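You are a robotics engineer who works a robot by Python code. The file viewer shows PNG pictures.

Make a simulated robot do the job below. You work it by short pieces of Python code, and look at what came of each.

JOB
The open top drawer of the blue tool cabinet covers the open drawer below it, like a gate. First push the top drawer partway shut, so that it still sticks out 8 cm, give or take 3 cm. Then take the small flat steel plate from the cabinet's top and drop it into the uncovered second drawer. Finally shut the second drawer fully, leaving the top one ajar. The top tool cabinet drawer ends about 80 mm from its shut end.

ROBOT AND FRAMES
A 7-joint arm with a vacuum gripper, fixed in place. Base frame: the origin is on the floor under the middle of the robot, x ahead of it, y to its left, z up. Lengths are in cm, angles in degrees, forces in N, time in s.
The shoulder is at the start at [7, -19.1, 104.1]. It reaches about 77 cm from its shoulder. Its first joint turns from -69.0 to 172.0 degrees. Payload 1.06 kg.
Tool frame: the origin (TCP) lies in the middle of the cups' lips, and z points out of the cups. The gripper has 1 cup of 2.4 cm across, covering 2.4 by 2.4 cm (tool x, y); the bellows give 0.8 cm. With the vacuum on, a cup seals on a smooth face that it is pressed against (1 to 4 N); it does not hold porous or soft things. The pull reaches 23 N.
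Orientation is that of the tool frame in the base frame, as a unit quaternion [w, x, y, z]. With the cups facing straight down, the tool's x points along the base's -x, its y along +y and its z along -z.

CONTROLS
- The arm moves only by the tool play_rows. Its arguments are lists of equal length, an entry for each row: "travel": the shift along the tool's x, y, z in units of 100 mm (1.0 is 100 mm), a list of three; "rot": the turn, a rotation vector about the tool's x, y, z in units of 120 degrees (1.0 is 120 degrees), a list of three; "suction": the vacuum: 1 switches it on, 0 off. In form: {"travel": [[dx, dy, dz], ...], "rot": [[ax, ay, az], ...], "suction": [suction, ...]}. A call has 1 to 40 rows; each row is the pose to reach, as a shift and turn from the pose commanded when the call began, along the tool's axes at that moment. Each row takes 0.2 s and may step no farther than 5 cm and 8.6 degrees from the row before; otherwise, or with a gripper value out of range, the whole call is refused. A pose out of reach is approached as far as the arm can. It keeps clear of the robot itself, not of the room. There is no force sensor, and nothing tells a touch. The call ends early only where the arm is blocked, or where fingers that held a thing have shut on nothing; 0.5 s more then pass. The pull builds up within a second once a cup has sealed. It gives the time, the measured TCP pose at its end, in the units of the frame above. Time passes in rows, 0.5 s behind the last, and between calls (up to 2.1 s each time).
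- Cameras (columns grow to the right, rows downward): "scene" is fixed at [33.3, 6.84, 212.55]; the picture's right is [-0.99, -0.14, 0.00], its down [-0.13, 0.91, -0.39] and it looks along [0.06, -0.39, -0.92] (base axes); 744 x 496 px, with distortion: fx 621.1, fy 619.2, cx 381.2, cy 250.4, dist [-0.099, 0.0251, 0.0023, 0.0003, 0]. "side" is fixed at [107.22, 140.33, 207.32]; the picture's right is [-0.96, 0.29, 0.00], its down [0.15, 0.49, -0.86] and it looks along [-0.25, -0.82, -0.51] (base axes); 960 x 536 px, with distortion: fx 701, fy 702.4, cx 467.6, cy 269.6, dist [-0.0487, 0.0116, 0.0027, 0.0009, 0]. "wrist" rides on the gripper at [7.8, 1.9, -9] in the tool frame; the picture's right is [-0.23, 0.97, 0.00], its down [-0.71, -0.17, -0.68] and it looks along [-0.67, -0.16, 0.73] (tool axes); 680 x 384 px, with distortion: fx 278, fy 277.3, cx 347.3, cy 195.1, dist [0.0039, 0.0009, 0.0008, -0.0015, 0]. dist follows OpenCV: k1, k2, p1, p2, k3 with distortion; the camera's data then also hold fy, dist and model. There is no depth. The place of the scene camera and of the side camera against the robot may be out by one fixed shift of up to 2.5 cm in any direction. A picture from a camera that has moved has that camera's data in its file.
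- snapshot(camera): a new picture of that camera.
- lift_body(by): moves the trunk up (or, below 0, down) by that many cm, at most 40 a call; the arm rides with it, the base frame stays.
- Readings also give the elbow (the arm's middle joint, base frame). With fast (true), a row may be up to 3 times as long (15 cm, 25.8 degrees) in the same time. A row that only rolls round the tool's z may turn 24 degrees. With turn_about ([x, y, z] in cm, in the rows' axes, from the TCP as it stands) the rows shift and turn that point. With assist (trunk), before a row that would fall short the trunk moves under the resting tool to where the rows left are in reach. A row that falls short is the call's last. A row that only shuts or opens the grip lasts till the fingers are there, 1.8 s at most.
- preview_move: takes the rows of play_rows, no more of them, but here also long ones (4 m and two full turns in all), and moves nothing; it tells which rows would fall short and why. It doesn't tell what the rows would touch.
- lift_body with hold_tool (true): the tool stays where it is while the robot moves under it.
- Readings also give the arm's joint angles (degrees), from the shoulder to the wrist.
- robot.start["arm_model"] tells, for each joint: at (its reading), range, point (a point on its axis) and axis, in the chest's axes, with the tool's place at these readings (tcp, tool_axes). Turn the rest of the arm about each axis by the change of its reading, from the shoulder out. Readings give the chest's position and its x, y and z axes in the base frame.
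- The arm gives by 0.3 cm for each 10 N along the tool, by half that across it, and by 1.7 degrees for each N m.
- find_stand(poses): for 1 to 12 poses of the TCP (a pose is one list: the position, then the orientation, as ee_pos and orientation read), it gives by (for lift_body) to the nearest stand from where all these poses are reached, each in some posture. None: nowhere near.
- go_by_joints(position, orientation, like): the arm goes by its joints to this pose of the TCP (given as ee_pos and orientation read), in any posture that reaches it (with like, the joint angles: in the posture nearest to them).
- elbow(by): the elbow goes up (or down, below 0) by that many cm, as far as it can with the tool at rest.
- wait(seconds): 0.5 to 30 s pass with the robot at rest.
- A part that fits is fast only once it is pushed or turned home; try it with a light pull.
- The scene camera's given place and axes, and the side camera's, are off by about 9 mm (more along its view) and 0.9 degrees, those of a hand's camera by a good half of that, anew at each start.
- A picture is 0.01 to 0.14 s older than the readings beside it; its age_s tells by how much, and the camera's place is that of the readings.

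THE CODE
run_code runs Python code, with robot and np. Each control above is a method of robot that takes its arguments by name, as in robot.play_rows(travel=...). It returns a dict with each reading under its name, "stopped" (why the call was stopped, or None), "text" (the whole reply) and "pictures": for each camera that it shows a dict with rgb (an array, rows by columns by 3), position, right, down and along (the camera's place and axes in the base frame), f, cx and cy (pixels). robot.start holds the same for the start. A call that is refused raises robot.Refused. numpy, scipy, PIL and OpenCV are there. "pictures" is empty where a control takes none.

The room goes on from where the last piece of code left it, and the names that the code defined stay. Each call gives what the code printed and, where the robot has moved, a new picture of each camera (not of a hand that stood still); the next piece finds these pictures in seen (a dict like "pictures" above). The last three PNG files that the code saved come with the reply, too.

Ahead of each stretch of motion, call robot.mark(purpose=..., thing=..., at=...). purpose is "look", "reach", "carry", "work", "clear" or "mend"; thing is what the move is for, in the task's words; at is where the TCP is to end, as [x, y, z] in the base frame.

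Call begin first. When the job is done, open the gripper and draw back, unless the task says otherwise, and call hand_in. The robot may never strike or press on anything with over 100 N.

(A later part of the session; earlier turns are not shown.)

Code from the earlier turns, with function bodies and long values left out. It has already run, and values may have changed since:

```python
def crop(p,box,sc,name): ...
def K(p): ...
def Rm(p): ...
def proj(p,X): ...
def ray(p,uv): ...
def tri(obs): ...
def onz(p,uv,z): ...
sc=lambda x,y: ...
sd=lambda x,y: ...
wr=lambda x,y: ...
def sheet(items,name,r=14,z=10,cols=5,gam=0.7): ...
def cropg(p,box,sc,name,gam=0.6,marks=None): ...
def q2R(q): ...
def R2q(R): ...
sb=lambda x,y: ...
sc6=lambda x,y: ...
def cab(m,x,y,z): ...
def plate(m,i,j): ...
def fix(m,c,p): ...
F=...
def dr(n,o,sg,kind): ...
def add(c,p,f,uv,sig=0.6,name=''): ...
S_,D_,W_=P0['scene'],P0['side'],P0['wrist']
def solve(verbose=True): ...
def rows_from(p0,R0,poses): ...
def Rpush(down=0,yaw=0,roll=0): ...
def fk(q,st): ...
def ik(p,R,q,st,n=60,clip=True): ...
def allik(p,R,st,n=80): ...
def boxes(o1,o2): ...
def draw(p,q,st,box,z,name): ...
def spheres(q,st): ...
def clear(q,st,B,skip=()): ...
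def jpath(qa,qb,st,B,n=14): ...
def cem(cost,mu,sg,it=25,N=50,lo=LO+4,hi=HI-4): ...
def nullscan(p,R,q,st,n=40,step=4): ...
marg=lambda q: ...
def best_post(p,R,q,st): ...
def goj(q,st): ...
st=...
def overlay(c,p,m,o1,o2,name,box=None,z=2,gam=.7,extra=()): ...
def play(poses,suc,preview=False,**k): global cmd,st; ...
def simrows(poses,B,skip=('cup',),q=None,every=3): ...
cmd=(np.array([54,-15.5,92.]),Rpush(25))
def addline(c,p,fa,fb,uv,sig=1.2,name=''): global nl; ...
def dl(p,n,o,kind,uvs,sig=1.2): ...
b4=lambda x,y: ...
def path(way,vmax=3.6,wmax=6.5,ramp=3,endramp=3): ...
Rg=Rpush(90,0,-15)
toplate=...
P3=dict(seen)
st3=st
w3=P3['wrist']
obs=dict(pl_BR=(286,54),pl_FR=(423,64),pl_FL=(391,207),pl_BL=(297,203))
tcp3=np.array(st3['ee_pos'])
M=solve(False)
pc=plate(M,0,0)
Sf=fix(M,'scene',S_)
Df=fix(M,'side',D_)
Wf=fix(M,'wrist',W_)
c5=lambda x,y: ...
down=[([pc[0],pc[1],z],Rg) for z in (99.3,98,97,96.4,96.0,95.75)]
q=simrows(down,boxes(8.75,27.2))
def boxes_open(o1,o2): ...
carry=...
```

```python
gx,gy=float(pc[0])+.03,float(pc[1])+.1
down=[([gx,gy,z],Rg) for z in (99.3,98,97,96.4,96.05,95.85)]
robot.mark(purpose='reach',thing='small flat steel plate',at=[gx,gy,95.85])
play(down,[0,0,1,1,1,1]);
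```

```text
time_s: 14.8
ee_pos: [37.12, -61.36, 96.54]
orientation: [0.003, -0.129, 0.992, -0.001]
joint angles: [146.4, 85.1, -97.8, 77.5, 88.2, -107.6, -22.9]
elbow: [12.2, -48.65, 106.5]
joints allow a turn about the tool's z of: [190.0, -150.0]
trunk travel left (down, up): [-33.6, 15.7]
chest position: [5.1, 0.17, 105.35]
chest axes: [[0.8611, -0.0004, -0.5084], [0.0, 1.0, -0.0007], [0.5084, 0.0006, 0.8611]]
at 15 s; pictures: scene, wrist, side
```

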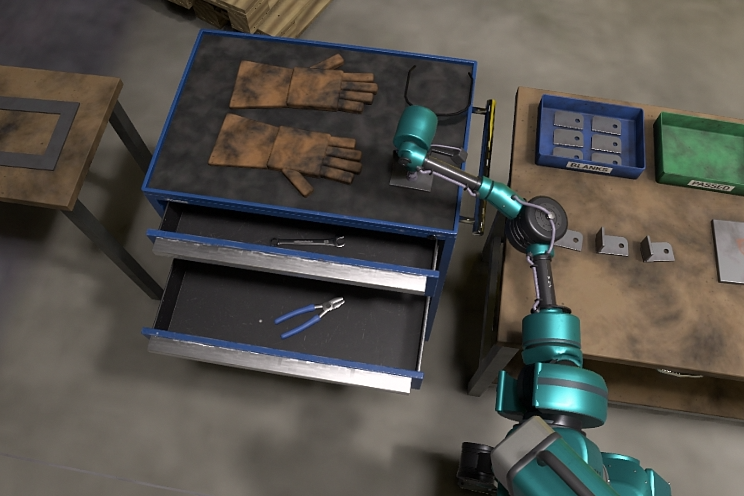

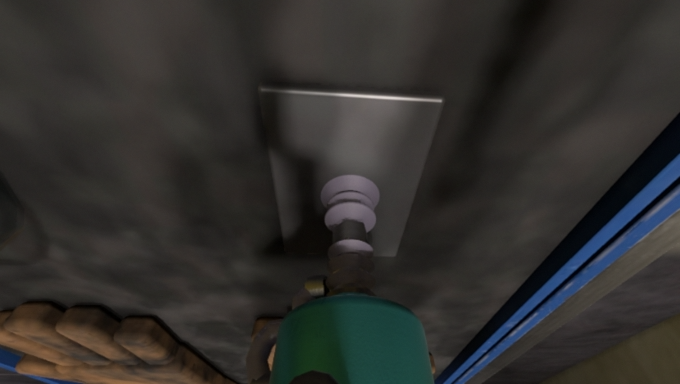

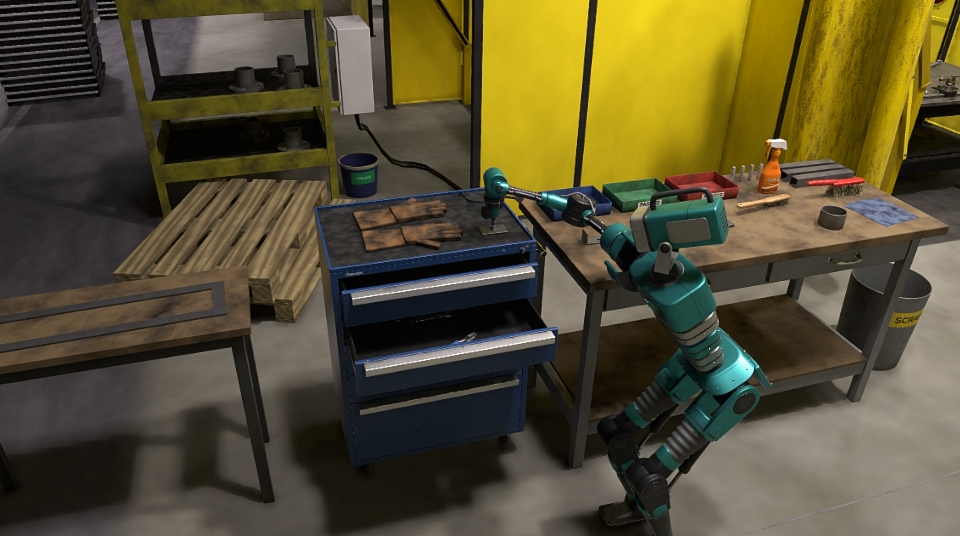

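```python
P4=dict(seen);st4=st
robot.mark(purpose='carry',thing='small flat steel plate',at=[43.2,-29,70.8])
play([([gx,gy,96.5],Rg),([gx,gy,97.4],Rg),([gx+.05,gy+.3,98.7],Rg),([gx+.2,gy+1,99.6],Rg)],1);
```

```text
time_s: 16.1
ee_pos: [37.21, -60.27, 99.51]
orientation: [0.001, -0.129, 0.992, 0.001]
joint angles: [148.4, 83.1, -94.4, 77.2, 87.9, -113.3, -21.4]
elbow: [12.3, -48.85, 107.05]
joints allow a turn about the tool's z of: [190.0, -150.0]
trunk travel left (down, up): [-33.6, 15.7]
chest position: [5.21, -0.02, 105.16]
chest axes: [[0.8607, 0.0001, -0.5092], [0.0, 1.0, 0.0002], [0.5092, -0.0002, 0.8607]]
at 16 s; pictures: scene, wrist, side
```

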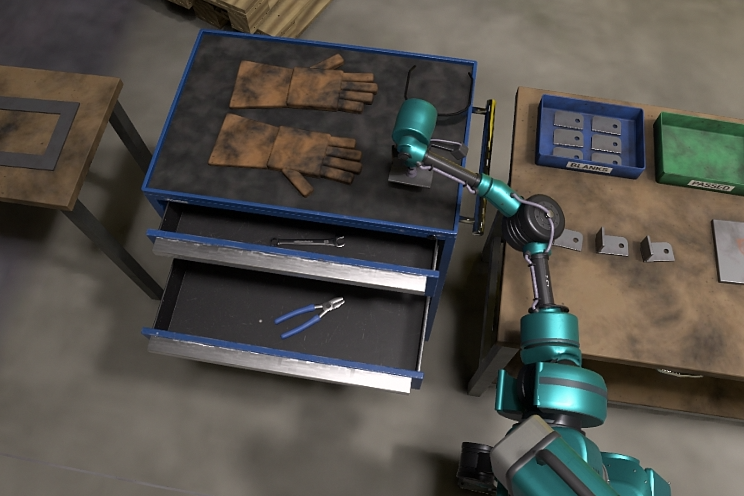

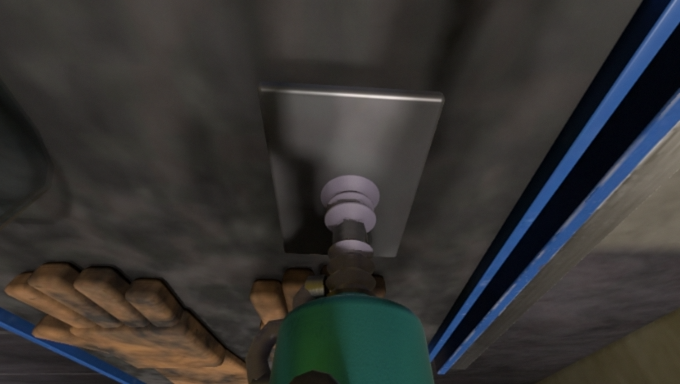

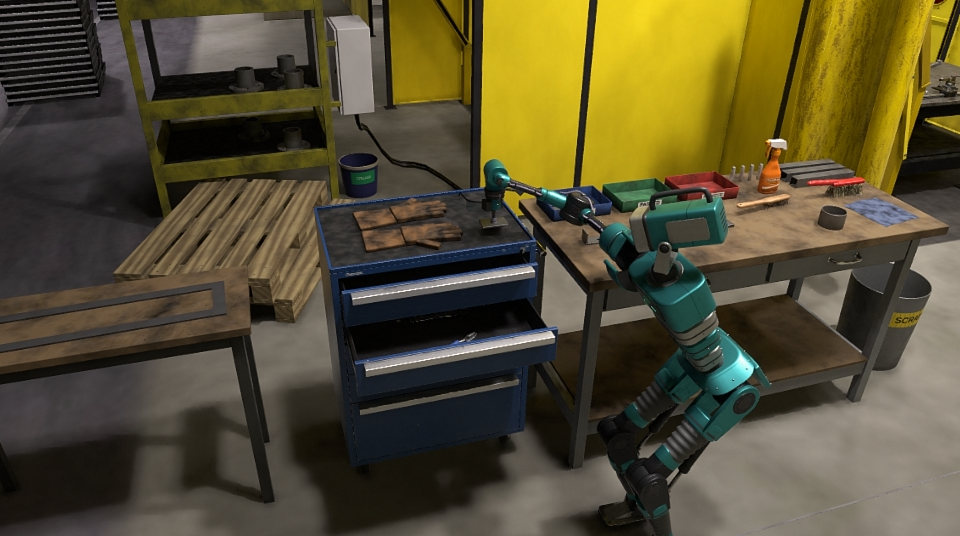

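```python
BO=boxes_open(8.75,27.2);BO['d2f']=([28.5,-23.1,68],[91.5,-21.8,80.4])
for x in (42,46):
    print(x)
    for q in nullscan([x,-29,70.6],Rg,[120,66,-114,120,77,-69,41],st,n=8,step=8):
        print('  ',q.round(0),fk(q,st)[2][3].round(1),clear(q,st,BO,('cup','box','wrist','flange','body','cam')),clear(q,st,BO,('cup','box','elbow','fore')))
carry=path([cmd,([39,-52,100.3],Rg),([42,-38,99],Rg),([43,-30,94.5],Rg),([43.2,-29.2,86],Rg)],vmax=3.2,ramp=2,endramp=2)
simrows(carry,BO,skip=(),every=1)
```

```text
42
   [ 138.   57. -145.  120.   77.  -51.   47.] [ 24.5 -43.7 107. ] (2.12, 'fore', 'h1') (0.25, 'cam', 'd2s')
   [ 134.   60. -139.  120.   76.  -54.   47.] [ 23.8 -44.3 105.8] (1.8, 'fore', 'h1') (0.25, 'cam', 'd2s')
   [ 130.   62. -134.  119.   75.  -57.   46.] [ 23.2 -44.7 104.7] (1.16, 'fore', 'h1') (0.25, 'cam', 'd2s')
   [ 125.   63. -128.  119.   74.  -60.   45.] [ 22.6 -45.1 103.6] (0.59, 'fore', 'h1') (0.25, 'cam', 'd2s')
   [ 121.   65. -122.  119.   73.  -62.   44.] [ 22.1 -45.3 102.6] (0.09, 'fore', 'h1') (0.25, 'cam', 'd2s')
   [ 116.   66. -116.  119.   72.  -65.   43.] [ 21.6 -45.5 101.6] (-0.34, 'fore', 'h1') (0.25, 'cam', 'd2s')
   [ 111.   66. -110.  119.   71.  -67.   43.] [ 21.2 -45.7 100.7] (-0.68, 'fore', 'h1') (0.25, 'cam', 'd2s')
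   [ 106.   67. -105.  119.   70.  -69.   42.] [ 20.8 -45.8  99.8] (-0.93, 'fore', 'h1') (0.25, 'cam', 'd2s')
   [101.  67. -99. 119.  70. -71.  41.] [ 20.4 -45.8  98.9] (-1.06, 'fore', 'h1') (0.25, 'cam', 'd2s')
   [ 96.  67. -93. 119.  69. -73.  41.] [ 20.  -45.8  98.1] (-1.05, 'fore', 'h1') (0.25, 'cam', 'd2s')
   [ 91.  67. -87. 119.  68. -75.  40.] [ 19.6 -45.8  97.2] (-0.9, 'fore', 'h1') (0.25, 'cam', 'd2s')
   [ 86.  67. -81. 119.  67. -77.  39.] [ 19.3 -45.7  96.3] (-0.72, 'fore', 'h1') (0.25, 'cam', 'd2s')
   [ 82.  66. -75. 119.  66. -79.  38.] [ 18.9 -45.6  95.4] (-0.54, 'fore', 'h1') (0.25, 'cam', 'd2s')
   [ 77.  65. -69. 119.  65. -81.  37.] [ 18.5 -45.4  94.4] (-0.77, 'elbow', 'table') (0.25, 'cam', 'd2s')
46
   [ 136.   51. -143.  110.   85.  -49.   41.] [ 27.2 -41.5 107.4] (3.26, 'fore', 'h1') (2.3, 'flange', 'd2f')
   [ 133.   53. -137.  110.   83.  -52.   41.] [ 26.5 -42.2 106.2] (2.49, 'fore', 'h1') (2.3, 'flange', 'd2f')
   [ 129.   55. -132.  110.   82.  -56.   41.] [ 25.9 -42.8 105. ] (1.77, 'fore', 'h1') (2.3, 'flange', 'd2f')
   [ 125.   57. -126.  110.   80.  -59.   40.] [ 25.3 -43.2 103.8] (1.09, 'fore', 'h1') (2.3, 'flange', 'd2f')
   [ 121.   59. -120.  110.   79.  -62.   39.] [ 24.8 -43.6 102.7] (0.46, 'fore', 'h1') (2.3, 'flange', 'd2f')
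   [ 116.   60. -115.  110.   77.  -64.   39.] [ 24.3 -43.8 101.6] (-0.12, 'fore', 'h1') (2.3, 'flange', 'd2f')
   [ 112.   60. -109.  110.   76.  -67.   38.] [ 23.8 -44.  100.5] (-0.65, 'fore', 'h1') (2.3, 'flange', 'd2f')
   [ 107.   61. -103.  110.   75.  -69.   38.] [ 23.4 -44.1  99.5] (-1.12, 'fore', 'h1') (2.3, 'flange', 'd2f')
   [102.  61. -97. 110.  73. -72.  37.] [ 23.  -44.2  98.5] (-1.48, 'fore', 'h1') (2.3, 'flange', 'd2f')
   [ 98.  61. -91. 110.  72. -74.  36.] [ 22.6 -44.2  97.4] (-1.62, 'fore', 'h1') (2.3, 'flange', 'd2f')
   [ 93.  61. -85. 110.  71. -76.  35.] [ 22.2 -44.1  96.4] (-1.88, 'fore', 'd1') (2.3, 'flange', 'd2f')
   [ 88.  61. -80. 109.  69. -79.  35.] [ 21.9 -44.   95.4] (-1.82, 'fore', 'd1') (2.3, 'flange', 'd2f')
   [ 84.  60. -74. 109.  68. -81.  34.] [ 21.5 -43.8  94.3] (-1.66, 'fore', 'd1') (2.3, 'flange', 'd2f')
   [ 79.  59. -68. 109.  66. -84.  33.] [ 21.1 -43.6  93.2] (-1.45, 'fore', 'd1') (2.3, 'flange', 'd2f')
0 [ 37.5 -59.3  99.7] True [ 149.   83.  -94.   80.   89. -114.  -19.] [ 13. -49. 107.] (2.65, 'cup', 'cab')
1 [ 37.9 -57.2 100. ] True [ 149.   84.  -94.   85.   91. -114.  -14.] [ 12. -49. 107.] (2.9, 'cup', 'cab')
2 [ 38.6 -54.1 100.2] True [ 149.   84.  -93.   91.   94. -115.   -7.] [ 12. -49. 107.] (3.15, 'cup', 'cab')
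3 [ 39.2 -51.  100.3] True [ 149.   84.  -93.   97.   96. -114.   -1.] [ 13. -49. 107.] (3.19, 'cup', 'cab')
4 [ 39.9 -48.  100.2] True [ 149.   83.  -93.  101.   99. -113.    6.] [ 13. -49. 107.] (3.2, 'cup', 'cab')
5 [ 40.6 -44.9  99.9] True [ 148.   81.  -93.  105.  101. -112.   11.] [ 14. -48. 107.] (4.52, 'cup', 'cab')
6 [ 41.3 -41.9  99.6] True [ 148.   79.  -94.  109.  103. -110.   17.] [ 15. -48. 108.] (6.19, 'cup', 'd1')
7 [ 41.9 -38.8  99.1] True [ 147.   77.  -94.  112.  104. -108.   22.] [ 16. -48. 108.] (5.89, 'cup', 'd1')
8 [ 42.3 -35.8  98.4] True [ 146.   74.  -94.  115.  105. -105.   28.] [ 17. -47. 109.] (5.51, 'cup', 'h1')
9 [ 42.6 -32.9  97.2] True [ 145.   72.  -95.  118.  105. -102.   33.] [ 18. -47. 109.] (5.5, 'cup', 'h1')
10 [ 42.9 -30.4  95.3] True [143.  70. -96. 121. 104. -99.  37.] [ 19. -47. 109.] (6.12, 'cup', 'h1')
11 [ 43.1 -29.6  92.3] True [139.  70. -98. 123. 100. -94.  38.] [ 19. -46. 108.] (6.04, 'cup', 'h1')
12 [ 43.2 -29.3  89.2] True [ 136.   70. -101.  124.   96.  -90.   39.] [ 20. -47. 107.] (5.57, 'elbow', 'cab')
13 [ 43.2 -29.2  87.1] True [ 133.   70. -102.  125.   94.  -87.   39.] [ 20. -47. 106.] (5.11, 'elbow', 'cab')
14 [ 43.2 -29.2  86. ] True [ 132.   70. -103.  125.   92.  -86.   39.] [ 20. -47. 106.] (4.89, 'elbow', 'cab')
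at 16 s; pictures: none, as the robot has not moved
```

```python
qn=np.array(st['joint angles'])
PLt=[q2R(st4['orientation']).T@(plate(M,i,j)-[0,0,.3]-np.array(st4['ee_pos'])) for i in (-1,1) for j in (-1,1)]
def plclear(x,R,B):
    C=np.array([x+R@v for v in PLt])[:,None]
    lo=np.array([b[0] for b in B.values()])[None];hi=np.array([b[1] for b in B.values()])[None]
    d=np.linalg.norm(np.maximum(0,np.maximum(lo-C,C-hi)),axis=2);i,j=np.unravel_index(d.argmin(),d.shape)
    return round(float(d[i,j]),1),list(B)[j]
for pe in ([44,-29,95],[44,-29,99]):
    L=nullscan(pe,Rg,[143,70,-96,121,104,-99,37],st,n=20,step=4)
    qb=min(L,key=lambda q:abs(q[2]+132))
    print(pe,qb,jpath(qn,qb,st,BO))
    for t in np.linspace(0,1,9):
        x,R,P,_=fk(qn+(qb-qn)*t,st);print('   ',x,R[:,2],P[3],plclear(x,R,BO))
    dn=path([(pe,Rg),([45,-28.6,85],Rg),([45.3,-28.5,71],Rg)],vmax=3,ramp=2,endramp=3)
    simrows(dn,BO,q=qb,every=2)
```

```text
[44, -29, 95] [ 169.85   60.45 -130.86  119.22  111.3   -83.11   34.08] {'dev': 6.36, 'sink': 0.0, 'len': 35.73, 'clear': (0.33, 'cup', 'gloves', 0.21)}
    [ 37.21 -60.42  99.59] [ 0. -0. -1.] [ 12.76 -48.75 106.94] (2.3, 'gloves')
    [ 40.74 -56.65  99.95] [ 0.04 -0.02 -1.  ] [ 13.96 -48.4  107.74] (0.0, 'gloves')
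    [ 43.55 -52.5  100.09] [ 0.07 -0.03 -1.  ] [ 15.07 -47.99 108.64] (0.1, 'gloves')
    [ 45.57 -48.15  99.95] [ 0.09 -0.03 -1.  ] [ 16.08 -47.51 109.63] (2.0, 'gloves')
    [ 46.79 -43.76  99.52] [ 0.09 -0.03 -1.  ] [ 16.97 -46.98 110.7 ] (3.0, 'cab')
    [ 47.19 -39.51  98.77] [ 0.09 -0.02 -1.  ] [ 17.74 -46.39 111.84] (5.0, 'd1')
    [ 46.82 -35.55  97.74] [ 0.07 -0.01 -1.  ] [ 18.39 -45.75 113.05] (4.3, 'd1')
    [ 45.73 -32.01  96.46] [ 0.04 -0.   -1.  ] [ 18.91 -45.06 114.3 ] (3.8, 'h1')
    [ 44. -29.  95.] [ 0. -0. -1.] [ 19.3  -44.33 115.59] (5.1, 'h1')
0 [ 44.1 -28.9  94.1] True [ 169.   60. -131.  120.  110.  -82.   34.] [ 20. -44. 115.] (8.99, 'body', 'h1')
2 [ 44.7 -28.7  89.4] True [ 163.   60. -134.  120.  105.  -75.   36.] [ 21. -44. 114.] (6.58, 'body', 'h1')
4 [ 45.  -28.6  83.7] True [ 155.   59. -137.  120.   98.  -67.   38.] [ 22. -44. 112.] (4.85, 'flange', 'h1')
6 [ 45.2 -28.5  78.1] True [ 147.   56. -140.  118.   91.  -60.   40.] [ 24. -43. 110.] (4.07, 'wrist', 'h1')
8 [ 45.3 -28.5  73.1] True [ 140.   54. -141.  115.   86.  -53.   42.] [ 26. -42. 108.] (1.78, 'box', 'd2f')
10 [ 45.3 -28.5  71. ] True [ 136.   52. -142.  113.   83.  -50.   43.] [ 27. -42. 107.] (1.77, 'box', 'd2f')
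[44, -29, 99] [ 169.23   60.74 -122.72  116.04  114.47  -90.74   33.8 ] {'dev': 5.65, 'sink': 0.0, 'len': 34.78, 'clear': (1.08, 'cup', 'gloves', 0.21)}
    [ 37.21 -60.42  99.59] [ 0. -0. -1.] [ 12.76 -48.75 106.94] (2.3, 'gloves')
    [ 40.5  -56.64 100.32] [ 0.04 -0.01 -1.  ] [ 13.93 -48.41 107.77] (0.0, 'gloves')
    [ 43.11 -52.54 100.89] [ 0.06 -0.01 -1.  ] [ 15.02 -48.   108.69] (0.8, 'gloves')
    [ 44.99 -48.26 101.24] [ 0.08 -0.01 -1.  ] [ 16.01 -47.52 109.7 ] (2.2, 'gloves')
    [ 46.15 -43.95 101.35] [ 0.09 -0.01 -1.  ] [ 16.89 -46.99 110.79] (4.3, 'cab')
    [ 46.58 -39.74 101.17] [ 0.08  0.   -1.  ] [ 17.65 -46.39 111.95] (7.2, 'cab')
    [ 46.33 -35.77 100.7 ] [ 0.07  0.01 -1.  ] [ 18.3  -45.74 113.17] (7.1, 'd1')
    [ 45.45 -32.16  99.97] [ 0.04  0.01 -1.  ] [ 18.83 -45.04 114.44] (7.0, 'h1')
    [ 44. -29.  99.] [ 0. -0. -1.] [ 19.24 -44.29 115.74] (7.6, 'h1')
0 [ 44.1 -29.   98. ] True [ 168.   61. -123.  117.  113.  -89.   34.] [ 19. -44. 115.] (12.04, 'body', 'h1')
2 [ 44.5 -28.8  93.1] True [ 163.   62. -126.  119.  108.  -83.   35.] [ 20. -45. 114.] (8.47, 'body', 'h1')
4 [ 44.9 -28.6  87.2] True [ 156.   61. -130.  121.  100.  -75.   37.] [ 21. -45. 112.] (6.13, 'body', 'h1')
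6 [ 45.1 -28.6  81.3] True [ 148.   60. -133.  120.   93.  -67.   39.] [ 23. -44. 110.] (4.36, 'flange', 'h1')
8 [ 45.3 -28.5  75.4] True [ 140.   57. -136.  116.   86.  -59.   41.] [ 25. -43. 108.] (2.44, 'box', 'd2f')
10 [ 45.3 -28.5  71.7] True [ 134.   55. -137.  113.   83.  -54.   43.] [ 26. -43. 107.] (1.77, 'box', 'd2f')
11 [ 45.3 -28.5  71. ] True [ 133.   54. -137.  113.   82.  -53.   43.] [ 26. -42. 106.] (1.77, 'box', 'd2f')
at 16 s; pictures: none, as the robot has not moved
```

```python
carry=path([cmd,([38,-52,100.3],Rg),([41,-38,99],Rg),([43,-30.2,94.5],Rg),([43.8,-29.3,86],Rg)],vmax=3.2,ramp=2,endramp=2)
print([plclear(p,R,BO) for p,R in carry])
t=play(carry,1,preview=True);print(t)
if t.startswith('every'):
    robot.mark(purpose='carry',thing='small flat steel plate',at=[45.3,-28.7,71])
    play(carry,1)
    qn=np.array(st['joint angles'])
    L=nullscan([45.3,-28.7,71],Rg,[136,52,-140,113,83,-50,43],st,n=10,step=2)
    qb=min(L,key=lambda q:abs(q[2]+143));print(qb,jpath(qn,qb,st,BO))
    for t in np.linspace(0,1,9):
        q=qn+(qb-qn)*t;x,R,P,_=fk(q,st);print('   ',x,R[:,2],P[3],plclear(x,R,BO),clear(q,st,BO,('cup',)),clear(q,st,BO,('cup','box','wrist','flange','body','cam')))
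```

```text
[(2.2, 'gloves'), (2.1, 'gloves'), (2.0, 'gloves'), (1.6, 'gloves'), (2.3, 'gloves'), (2.9, 'cab'), (4.8, 'cab'), (5.6, 'd1'), (5.1, 'd1'), (4.1, 'h1'), (3.8, 'h1'), (4.0, 'h1'), (4.7, 'h1'), (5.8, 'h1'), (6.1, 'd2f')]
every row is in reach
time_s: 19.5
ee_pos: [43.71, -29.25, 85.87]
orientation: [0.001, -0.129, 0.992, 0.0]
joint angles: [133.3, 69.0, -104.5, 123.1, 92.2, -85.2, 38.5]
elbow: [20.38, -46.39, 106.47]
joints allow a turn about the tool's z of: [130.0, -210.0]
trunk travel left (down, up): [-33.6, 15.7]
chest position: [5.23, 0.0, 105.11]
chest axes: [[0.8603, 0.0, -0.5098], [0.0, 1.0, 0.0001], [0.5098, 0.0, 0.8603]]
[ 137.69   51.63 -143.65  112.63   84.23  -49.07   43.06] {'dev': 1.74, 'sink': 0.0, 'len': 15.49, 'clear': (1.17, 'box', 'd2f', 0.79)}
    [ 43.85 -29.26  85.87] [ 0.  0. -1.] [ 20.18 -46.3  106.31] (5.9, 'd2f') (4.85, 'elbow', 'cab') (4.85, 'elbow', 'cab')
    [ 44.37 -28.49  83.82] [-0.    0.01 -1.  ] [ 21.14 -45.8  106.43] (3.9, 'd2f') (4.61, 'elbow', 'cab') (4.61, 'elbow', 'cab')
    [ 44.75 -27.9   81.79] [-0.01  0.02 -1.  ] [ 22.07 -45.28 106.56] (2.0, 'd2f') (4.5, 'elbow', 'cab') (4.5, 'elbow', 'cab')
    [ 45.03 -27.5   79.79] [-0.01  0.03 -1.  ] [ 22.95 -44.73 106.71] (1.3, 'd2f') (4.52, 'elbow', 'cab') (4.52, 'elbow', 'cab')
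    [ 45.21 -27.31  77.84] [-0.01  0.03 -1.  ] [ 23.79 -44.16 106.88] (1.1, 'd2f') (3.3, 'box', 'd2f') (4.67, 'elbow', 'cab')
    [ 45.32 -27.33  75.97] [-0.01  0.02 -1.  ] [ 24.6  -43.58 107.06] (1.1, 'd2f') (1.92, 'box', 'd2f') (4.93, 'elbow', 'cab')
    [ 45.35 -27.57  74.19] [-0.01  0.02 -1.  ] [ 25.37 -42.98 107.27] (1.3, 'd2f') (1.21, 'box', 'd2f') (4.71, 'fore', 'h1')
    [ 45.34 -28.03  72.53] [-0.01  0.01 -1.  ] [ 26.1  -42.36 107.5 ] (1.8, 'd2f') (1.39, 'box', 'd2f') (4.04, 'fore', 'h1')
    [ 45.3 -28.7  71. ] [ 0. -0. -1.] [ 26.8  -41.73 107.74] (1.2, 'd2b') (1.97, 'box', 'd2f') (3.42, 'fore', 'h1')
at 20 s; pictures: scene, wrist, side
```

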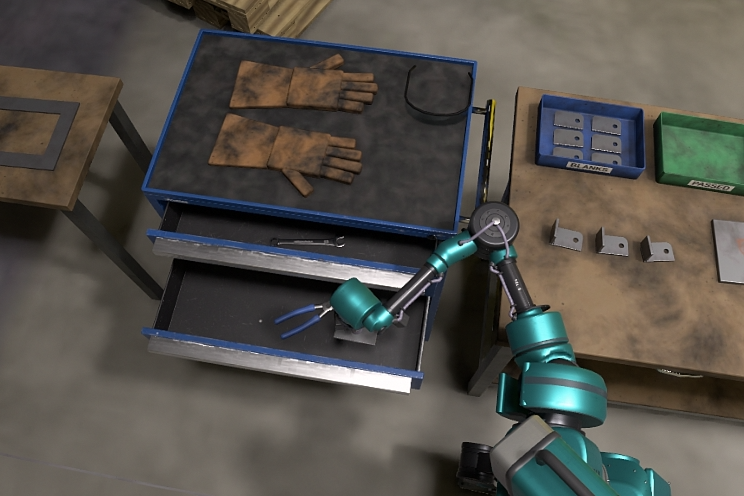

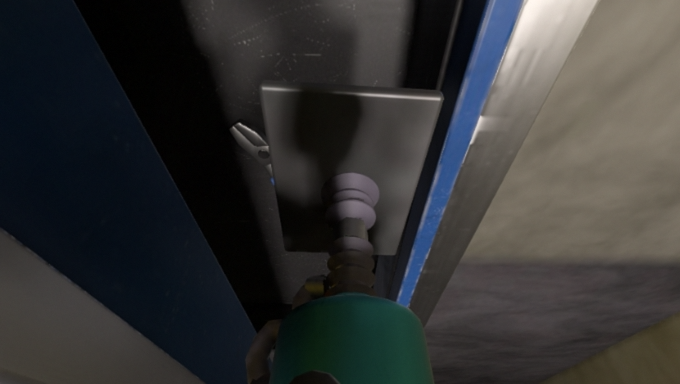

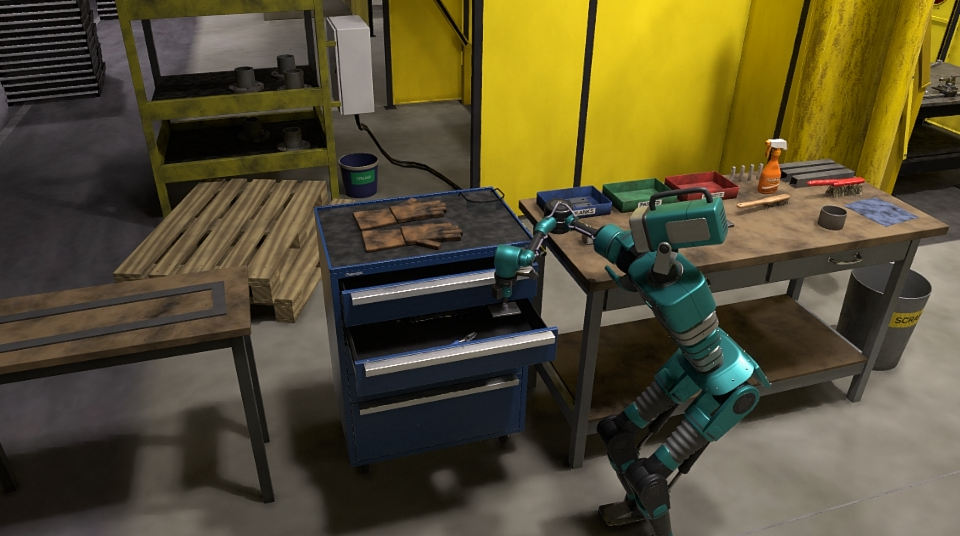

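```python
P5=dict(seen);st5=st
print('pliers tip',tri([(Sf,b4(855,398)),(Df,c5(728,364)),(fix(M,'wrist',P5['wrist']),(235,125))]))
robot.mark(purpose='carry',thing='small flat steel plate',at=[45.3,-28.8,70.8])
st=robot.elbow(by=4.5);print(st['text'])
dn=path([cmd,([44.8,-29,79],Rg),([45.3,-28.8,70.8],Rg)],vmax=2.6,ramp=2,endramp=3)
qf=simrows(dn,BO,every=2)
cf=clear(qf,st,BO,('cup','box','wrist','flange','body','cam'));print(cf,[plclear(p,R,BO) for p,R in dn])
if cf[0]>2.5 and np.linalg.norm(np.array(st['ee_pos'])-cmd[0])<.4: play(dn,1)
```

```text
pliers tip (array([ 49.57, -39.99,  70.31]), [0.06, 0.01, 0.07])
time_s: 20.4
ee_pos: [43.85, -29.17, 85.78]
orientation: [0.001, -0.129, 0.992, 0.0]
joint angles: [133.2, 69.0, -104.6, 123.1, 92.1, -85.2, 38.5]
elbow: [20.38, -46.39, 106.47]
trunk travel left (down, up): [-33.6, 15.7]
chest position: [5.28, 0.04, 105.3]
chest axes: [[0.8603, 0.0, -0.5098], [0.0, 1.0, 0.0001], [0.5098, -0.0001, 0.8603]]
0 [ 43.9 -29.3  85.2] True [ 132.   69. -105.  123.   91.  -84.   38.] [ 20. -46. 106.] (4.78, 'elbow', 'cab')
2 [ 44.5 -29.1  81.4] True [ 128.   67. -108.  121.   87.  -79.   39.] [ 21. -46. 105.] (3.68, 'elbow', 'cab')
4 [ 45.  -28.9  76.7] True [ 122.   65. -111.  118.   81.  -73.   39.] [ 22. -45. 104.] (2.41, 'elbow', 'cab')
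6 [ 45.2 -28.8  72.6] True [ 117.   62. -113.  114.   77.  -67.   40.] [ 23. -44. 102.] (0.99, 'fore', 'h1')
8 [ 45.3 -28.8  70.8] True [ 115.   61. -114.  112.   76.  -65.   40.] [ 24. -44. 102.] (-0.12, 'fore', 'h1')
(-0.12, 'fore', 'h1') [(5.4, 'd2f'), (4.2, 'd2f'), (2.9, 'd2f'), (2.8, 'd2f'), (2.7, 'd2f'), (2.7, 'd2f'), (2.6, 'd2f'), (1.6, 'd2b'), (1.0, 'd2b')]
at 20 s; pictures: scene, wrist, side
```

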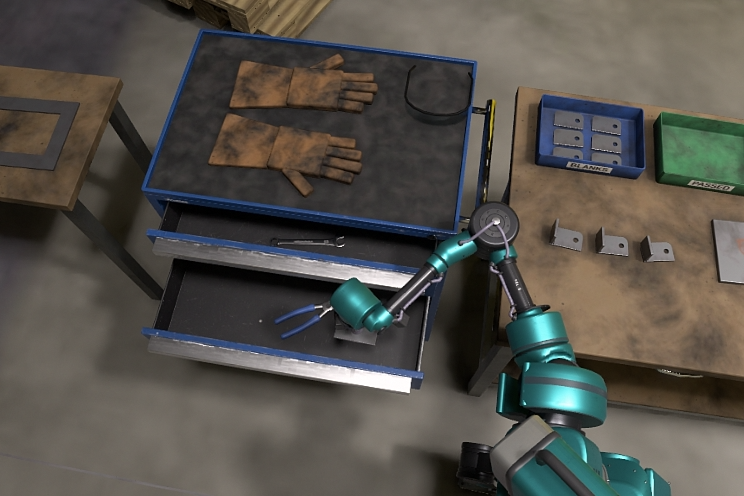

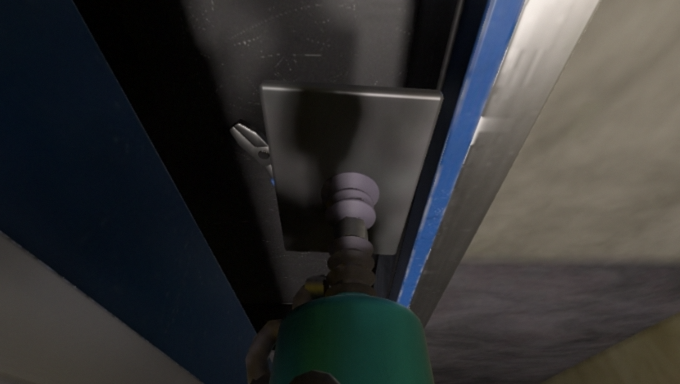

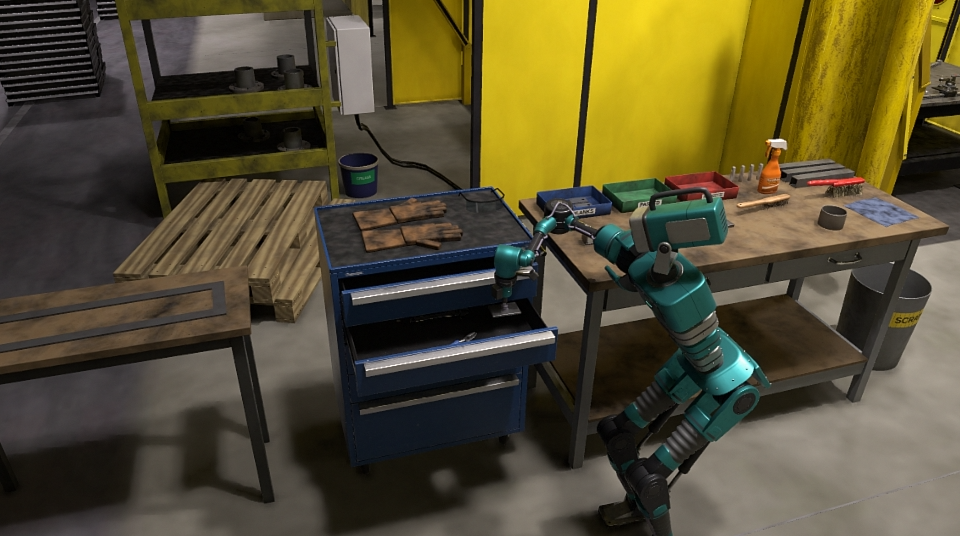

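```python
qn=np.array(st['joint angles'])
pe=np.array([44.6,-29.6,79.5])
L=nullscan(pe,Rg,[147,58,-138,118,92,-62,40],st,n=10,step=2)
qb=min(L,key=lambda q:abs(q[2]+141));j=jpath(qn,qb,st,BO);print(qb,j)
pcs=[]
for t in np.linspace(0,1,9):
    q=qn+(qb-qn)*t;x,R,P,_=fk(q,st);pcs.append(plclear(x,R,BO)[0]);print('   ',x,R[:,2],P[3],pcs[-1])
if min(pcs)>2 and j['clear'][0]>2.5:
    robot.mark(purpose='carry',thing='small flat steel plate',at=[45.3,-29,70.8])
    st=robot.go_by_joints(position=pe.tolist(),orientation=[float(v) for v in R2q(Rg)],like=qb.tolist());print(st['text'])
    cmd=(pe,Rg)
    dn=path([cmd,([45.3,-29,70.8],Rg)],vmax=2.6,ramp=1,endramp=3)
    qf=simrows(dn,BO,every=2)
    cf=clear(qf,st,BO,('cup','box','wrist','flange','body','cam'));print(cf,[plclear(p,R,BO) for p,R in dn])
    if cf[0]>2.3 and np.linalg.norm(np.array(st['ee_pos'])-cmd[0])<.5: play(dn,1)
```

```text
[ 151.01   58.92 -141.14  119.66   91.86  -61.51   38.35] {'dev': 1.25, 'sink': 0.0, 'len': 7.12, 'clear': (3.3, 'flange', 'h1', 1.0)}
    [ 43.87 -29.25  85.96] [ 0. -0. -1.] [ 20.24 -46.26 106.47] 6.0
    [ 44.06 -28.78  85.01] [-0.    0.01 -1.  ] [ 20.71 -45.98 106.91] 5.0
    [ 44.21 -28.44  84.08] [-0.01  0.01 -1.  ] [ 21.15 -45.7  107.38] 4.1
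    [ 44.33 -28.25  83.2 ] [-0.01  0.01 -1.  ] [ 21.55 -45.42 107.9 ] 3.3
    [ 44.43 -28.2   82.35] [-0.01  0.02 -1.  ] [ 21.91 -45.14 108.45] 2.7
    [ 44.5  -28.31  81.55] [-0.01  0.01 -1.  ] [ 22.22 -44.86 109.04] 2.3
    [ 44.55 -28.58  80.8 ] [-0.01  0.01 -1.  ] [ 22.49 -44.57 109.66] 2.4
    [ 44.58 -29.01  80.12] [-0.    0.01 -1.  ] [ 22.72 -44.29 110.31] 2.8
    [ 44.6 -29.6  79.5] [ 0. -0. -1.] [ 22.89 -44.   110.99] 3.4
time_s: 21.9
ee_pos: [44.66, -29.67, 79.47]
orientation: [-0.002, -0.128, 0.992, -0.002]
joint angles: [134.0, 65.1, -119.9, 119.2, 86.5, -72.1, 38.3]
elbow: [21.84, -45.45, 106.94]
trunk travel left (down, up): [-33.7, 15.6]
chest position: [5.15, 0.18, 105.54]
chest axes: [[0.8622, -0.0002, -0.5066], [0.0, 1.0, -0.0004], [0.5066, 0.0003, 0.8622]]
0 [ 44.7 -29.5  78.4] True [ 133.   65. -121.  118.   85.  -70.   38.] [ 22. -45. 106.] (3.32, 'wrist', 'h1')
2 [ 45.  -29.2  74.1] True [ 127.   62. -123.  115.   81.  -64.   39.] [ 23. -44. 105.] (2.51, 'wrist', 'h1')
4 [ 45.3 -29.   71.3] True [ 123.   59. -124.  112.   79.  -61.   40.] [ 24. -44. 104.] (1.31, 'fore', 'h1')
5 [ 45.3 -29.   70.8] True [ 123.   59. -124.  111.   78.  -60.   40.] [ 25. -44. 104.] (0.98, 'fore', 'h1')
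(0.98, 'fore', 'h1') [(3.3, 'd2f'), (3.2, 'd2f'), (3.0, 'd2f'), (2.6, 'd2b'), (1.5, 'd2b'), (1.0, 'd2b')]
at 22 s; pictures: scene, wrist, side
```

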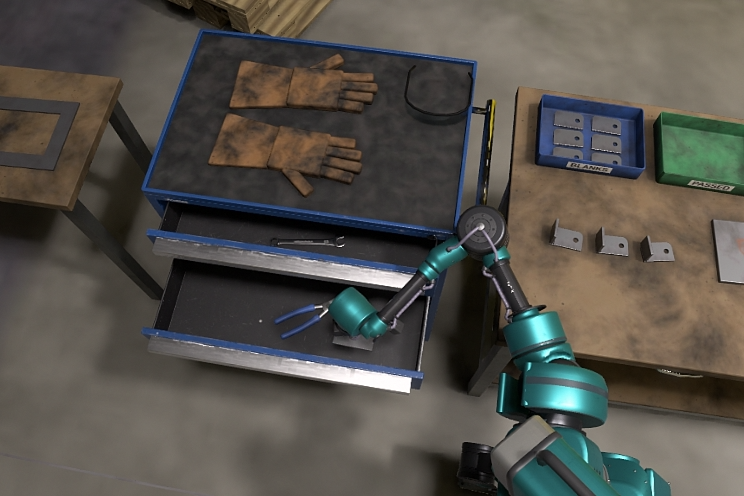

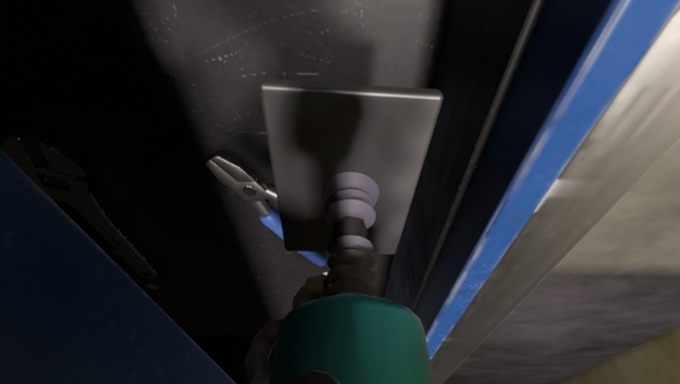

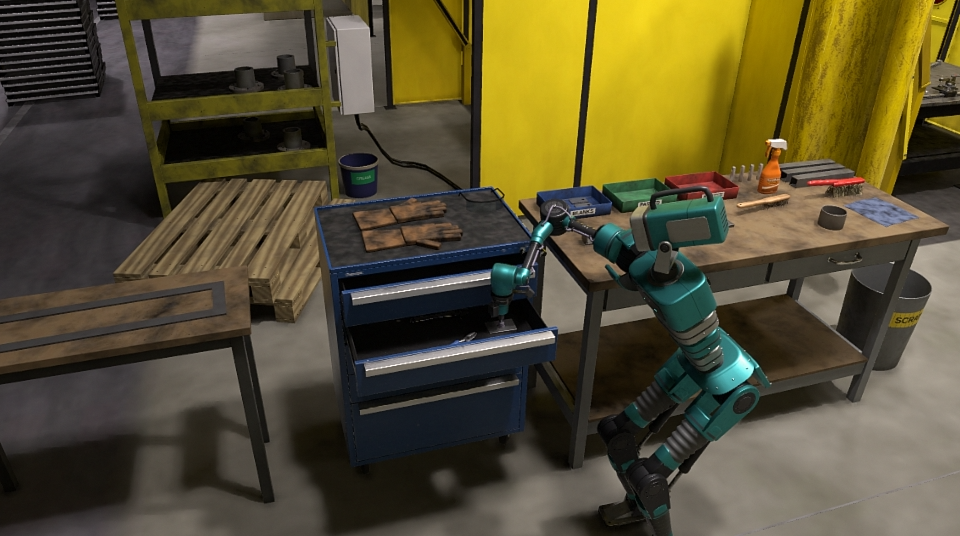

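```python
P6=dict(seen);st6=st
for pe,tl in [([45,-29.3,71.5],84),([45,-29.6,71.3],82),([44.6,-29.6,71.5],82),([44.6,-29.6,71.5],80),([46,-29.6,71.5],82)]:
    Re=Rpush(tl,0,-15);dn=path([cmd,(pe,Re)],vmax=2.6,ramp=1,endramp=3)
    q=np.array(st['joint angles'])
    for p,R in dn:q,ok=ik(p,R,q,st)
    print(pe,tl,q.round(0),clear(q,st,BO,('cup','box','wrist','flange','body','cam')),clear(q,st,BO,('cup','fore','elbow')),clear(q,st,BO,('cup','fore','elbow','box','flange')),plclear(np.array(pe),Re,BO))
```

```text
[45, -29.3, 71.5] 84 [ 124.   58. -125.  113.   74.  -65.   45.] (1.59, 'fore', 'h1') (1.79, 'box', 'd2f') (3.2, 'cam', 'd2f') (1.4, 'd2b')
[45, -29.6, 71.3] 82 [ 124.   57. -126.  113.   73.  -66.   46.] (1.51, 'fore', 'h1') (1.57, 'flange', 'd2f') (3.09, 'cam', 'd2f') (1.1, 'd2b')
[44.6, -29.6, 71.5] 82 [ 124.   58. -126.  114.   73.  -66.   47.] (1.55, 'fore', 'h1') (1.68, 'flange', 'd2f') (2.93, 'cam', 'd2s') (1.3, 'd2b')
[44.6, -29.6, 71.5] 80 [ 124.   57. -126.  115.   71.  -68.   48.] (1.7, 'fore', 'h1') (1.29, 'flange', 'd2f') (2.78, 'cam', 'd2f') (1.2, 'd2b')
[46, -29.6, 71.5] 82 [ 124.   56. -125.  111.   74.  -66.   45.] (1.81, 'fore', 'h1') (1.68, 'flange', 'd2f') (3.13, 'cam', 'd2f') (1.3, 'd2b')
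at 22 s; pictures: none, as the robot has not moved
```

```python
pe=np.array([46,-28.8,71.7]);Re=Rpush(87,0,-15)
dn=path([cmd,(pe,Re)],vmax=2.6,ramp=1,endramp=3)
simrows(dn,BO,every=2)
robot.mark(purpose='carry',thing='small flat steel plate',at=pe.tolist())
play(dn,1)
if st['stopped'] is None and np.linalg.norm(np.array(st['ee_pos'])-pe)<.6:
    robot.mark(purpose='clear',thing='small flat steel plate',at=pe.tolist())
    play([cmd],0)
```

```text
0 [ 44.8 -29.5  78.5] True [ 133.   64. -121.  118.   85.  -71.   38.] [ 22. -45. 106.] (3.48, 'flange', 'h1')
2 [ 45.5 -29.1  74.6] True [ 128.   60. -123.  115.   81.  -66.   41.] [ 24. -44. 105.] (2.41, 'box', 'd2f')
4 [ 45.9 -28.8  72.2] True [ 124.   58. -124.  112.   78.  -63.   42.] [ 25. -43. 104.] (1.75, 'box', 'd2f')
5 [ 46.  -28.8  71.7] True [ 124.   57. -124.  111.   78.  -63.   42.] [ 25. -43. 104.] (1.68, 'box', 'd2f')
time_s: 23.5
ee_pos: [46.07, -28.62, 71.85]
orientation: [-0.005, -0.131, 0.991, -0.026]
joint angles: [122.8, 56.8, -123.0, 111.0, 77.6, -63.4, 42.3]
elbow: [25.39, -43.2, 103.91]
joints allow a turn about the tool's z of: [130.0, -210.0]
trunk travel left (down, up): [-34.0, 15.3]
chest position: [5.2, -0.02, 105.64]
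chest axes: [[0.8632, 0.0, -0.5048], [0.0, 1.0, 0.0001], [0.5048, -0.0001, 0.8632]]
time_s: 24.3
ee_pos: [46.06, -28.62, 71.87]
orientation: [-0.004, -0.131, 0.991, -0.026]
joint angles: [122.8, 56.9, -122.9, 111.0, 77.6, -63.4, 42.3]
elbow: [25.39, -43.2, 103.91]
joints allow a turn about the tool's z of: [130.0, -210.0]
trunk travel left (down, up): [-34.0, 15.3]
chest position: [5.19, -0.01, 105.63]
chest axes: [[0.8633, 0.0, -0.5047], [0.0, 1.0, 0.0], [0.5047, 0.0, 0.8633]]
at 24 s; pictures: scene, wrist, side
```

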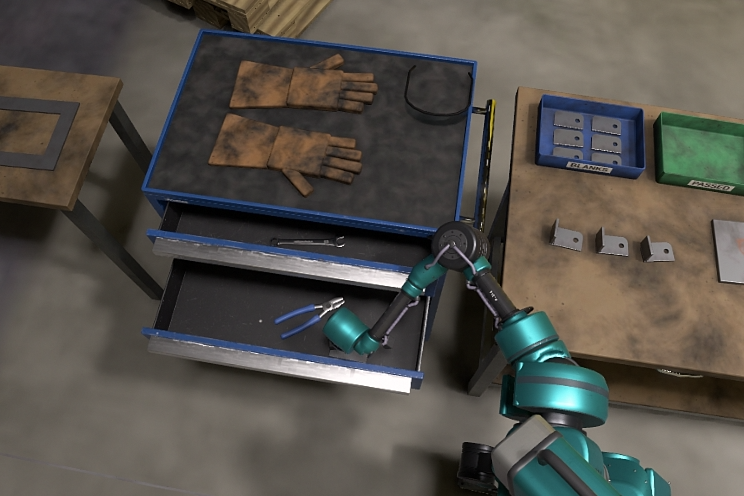

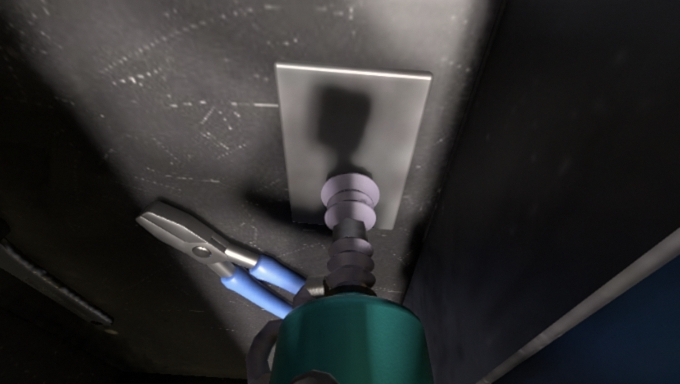

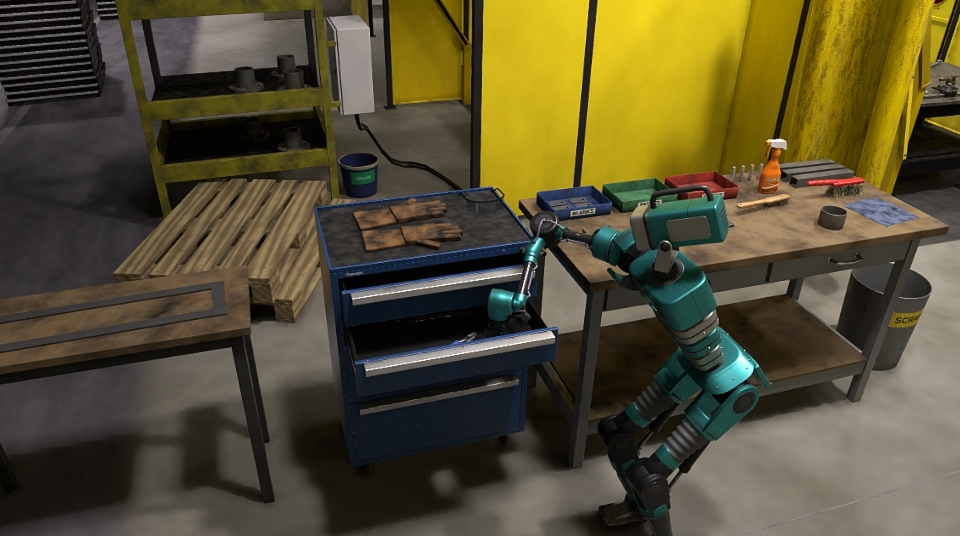

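```python
P7=dict(seen);st7=st
def boxes2(o2):
    B=boxes(8.75,o2);B['d1']=([28.5,-49,80.5],[91.5,-40.3,92.9]);B['h1']=([30.9,-40.3,90.2],[89.2,-36.9,92.6]);B['h3']=([30.9,-49,65],[89.2,-45.6,67.5]);return B
BE=boxes2(0)
for x in (48,52,55,57):
  for tilt,yaw in ((20,0),(10,0),(0,0),(10,-8)):
    L=nullscan([x,-49,72],Rpush(tilt,yaw),[108,35,-140,75,45,-105,65],st,n=8,step=4)
    o=[]
    for q3 in (-142,-130):
        if L:
            q=min(L,key=lambda q:abs(q[2]-q3));o.append((q.round(0),fk(q,st)[2][3].round(0),clear(q,st,BE,('cup','body','box'))))
    print(x,tilt,yaw,*o)
print('start')
for x in (48,52,55,57):
  for tilt,yaw in ((20,0),(15,10),(15,20)):
    L=nullscan([x,-16,74],Rpush(tilt,yaw),[112,-3,-140,70,85,-108,75],st,n=8,step=4)
    if L: q=max(L,key=marg);print(x,tilt,yaw,q.round(0),round(marg(q),1))
```

```text
48 20 0 (array([ 112.,   44., -141.,   83.,   45.,  -93.,   66.]), array([ 29., -39.,  99.]), (-2.8, 'fore', 'h1')) (array([ 106.,   47., -130.,   82.,   39.,  -97.,   61.]), array([ 28., -40.,  97.]), (-2.8, 'fore', 'h1'))
48 10 0 (array([ 107.,   40., -141.,   77.,   43.,  -99.,   67.]), array([ 30., -37.,  97.]), (-1.86, 'fore', 'h1')) (array([ 101.,   43., -130.,   75.,   35., -102.,   62.]), array([ 28., -38.,  95.]), (-2.88, 'elbow', 'd1'))
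48 0 0 (array([ 102.,   36., -141.,   69.,   40., -105.,   67.]), array([ 30., -36.,  94.]), (-2.83, 'elbow', 'h1')) (array([  96.,   39., -130.,   67.,   32., -107.,   63.]), array([ 29., -36.,  93.]), (-2.95, 'elbow', 'h1'))
48 10 -8 (array([ 107.,   35., -143.,   70.,   54.,  -99.,   67.]), array([ 31., -35.,  97.]), (-1.78, 'elbow', 'h1')) (array([ 101.,   39., -130.,   68.,   44., -104.,   62.]), array([ 30., -36.,  95.]), (-2.35, 'elbow', 'h1'))
52 20 0 (array([ 111.,   37., -143.,   70.,   51.,  -87.,   61.]), array([ 31., -36.,  98.]), (-1.56, 'fore', 'h1')) (array([ 104.,   41., -129.,   69.,   42.,  -92.,   56.]), array([ 30., -37.,  96.]), (-2.15, 'fore', 'h1'))
52 10 0 (array([ 106.,   33., -143.,   63.,   48.,  -93.,   62.]), array([ 32., -34.,  96.]), (-2.33, 'elbow', 'h1')) (array([ 100.,   36., -129.,   61.,   37.,  -97.,   57.]), array([ 30., -35.,  94.]), (-2.96, 'elbow', 'h1'))
52 0 0 (array([  98.,   29., -141.,   52.,   43.,  -97.,   60.]), array([ 31., -32.,  92.]), (-1.6, 'elbow', 'h1')) (array([  94.,   31., -130.,   49.,   34.,  -99.,   56.]), array([ 30., -33.,  91.]), (-1.44, 'elbow', 'h1'))
52 10 -8 (array([ 102.,   28., -141.,   51.,   56.,  -94.,   58.]), array([ 32., -32.,  94.]), (-1.24, 'elbow', 'h1')) (array([  98.,   30., -130.,   49.,   46.,  -97.,   54.]), array([ 31., -32.,  93.]), (-1.59, 'elbow', 'h1'))
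55 20 0 (array([ 108.,   31., -142.,   58.,   55.,  -83.,   55.]), array([ 33., -33.,  97.]), (-1.15, 'elbow', 'h1')) (array([ 103.,   34., -131.,   56.,   46.,  -87.,   52.]), array([ 32., -34.,  95.]), (-2.76, 'elbow', 'h1'))
55 10 0 (array([ 102.,   27., -143.,   48.,   52.,  -87.,   55.]), array([ 32., -31.,  94.]), (-0.61, 'elbow', 'h1')) (array([  97.,   29., -129.,   45.,   40.,  -90.,   51.]), array([ 31., -32.,  92.]), (-0.92, 'elbow', 'h1'))
55 0 0 (array([  88.,   18., -143.,   20.,   49.,  -85.,   48.]), array([ 31., -27.,  87.]), (4.71, 'elbow', 'h1')) (array([  88.,   18., -143.,   20.,   49.,  -85.,   48.]), array([ 31., -27.,  87.]), (4.71, 'elbow', 'h1'))
55 10 -8
57 20 0 (array([ 104.,   26., -142.,   46.,   58.,  -79.,   50.]), array([ 33., -31.,  95.]), (-0.21, 'elbow', 'h1')) (array([ 101.,   28., -131.,   44.,   49.,  -82.,   47.]), array([ 32., -31.,  94.]), (-0.69, 'elbow', 'h1'))
57 10 0 (array([  91.,   16., -142.,   17.,   57.,  -78.,   42.]), array([ 31., -26.,  88.]), (3.13, 'flange', 'd1')) (array([  92.,   17., -139.,   20.,   54.,  -79.,   43.]), array([ 32., -26.,  89.]), (3.13, 'flange', 'd1'))
57 0 0
57 10 -8
start
48 20 0 [ 118.   -3. -141.   81.   89. -109.   85.] 5.8
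48 15 10 [ 117.   -3. -144.   87.   80. -111.   85.] 3.3
48 15 20 [ 117.    1. -143.   95.   69. -112.   84.] 2.8
52 20 0 [ 114.   -5. -140.   67.   84. -109.   74.] 6.0
52 15 10 [ 114.   -4. -143.   75.   76. -110.   75.] 4.1
52 15 20 [ 114.    1. -141.   84.   63. -111.   75.] 4.2
55 20 0 [ 108.   -8. -140.   52.   79. -108.   64.] 6.9
55 15 10 [ 110.   -5. -142.   62.   71. -108.   66.] 5.4
55 15 20 [ 112.   -0. -140.   74.   61. -108.   68.] 6.5
57 20 0 [ 100.  -13. -137.   30.   72. -106.   52.] 8.8
57 15 10 [ 106.   -7. -140.   51.   66. -107.   59.] 7.2
57 15 20 [ 109.   -1. -138.   66.   57. -107.   62.] 8.5
at 24 s; pictures: none, as the robot has not moved
```

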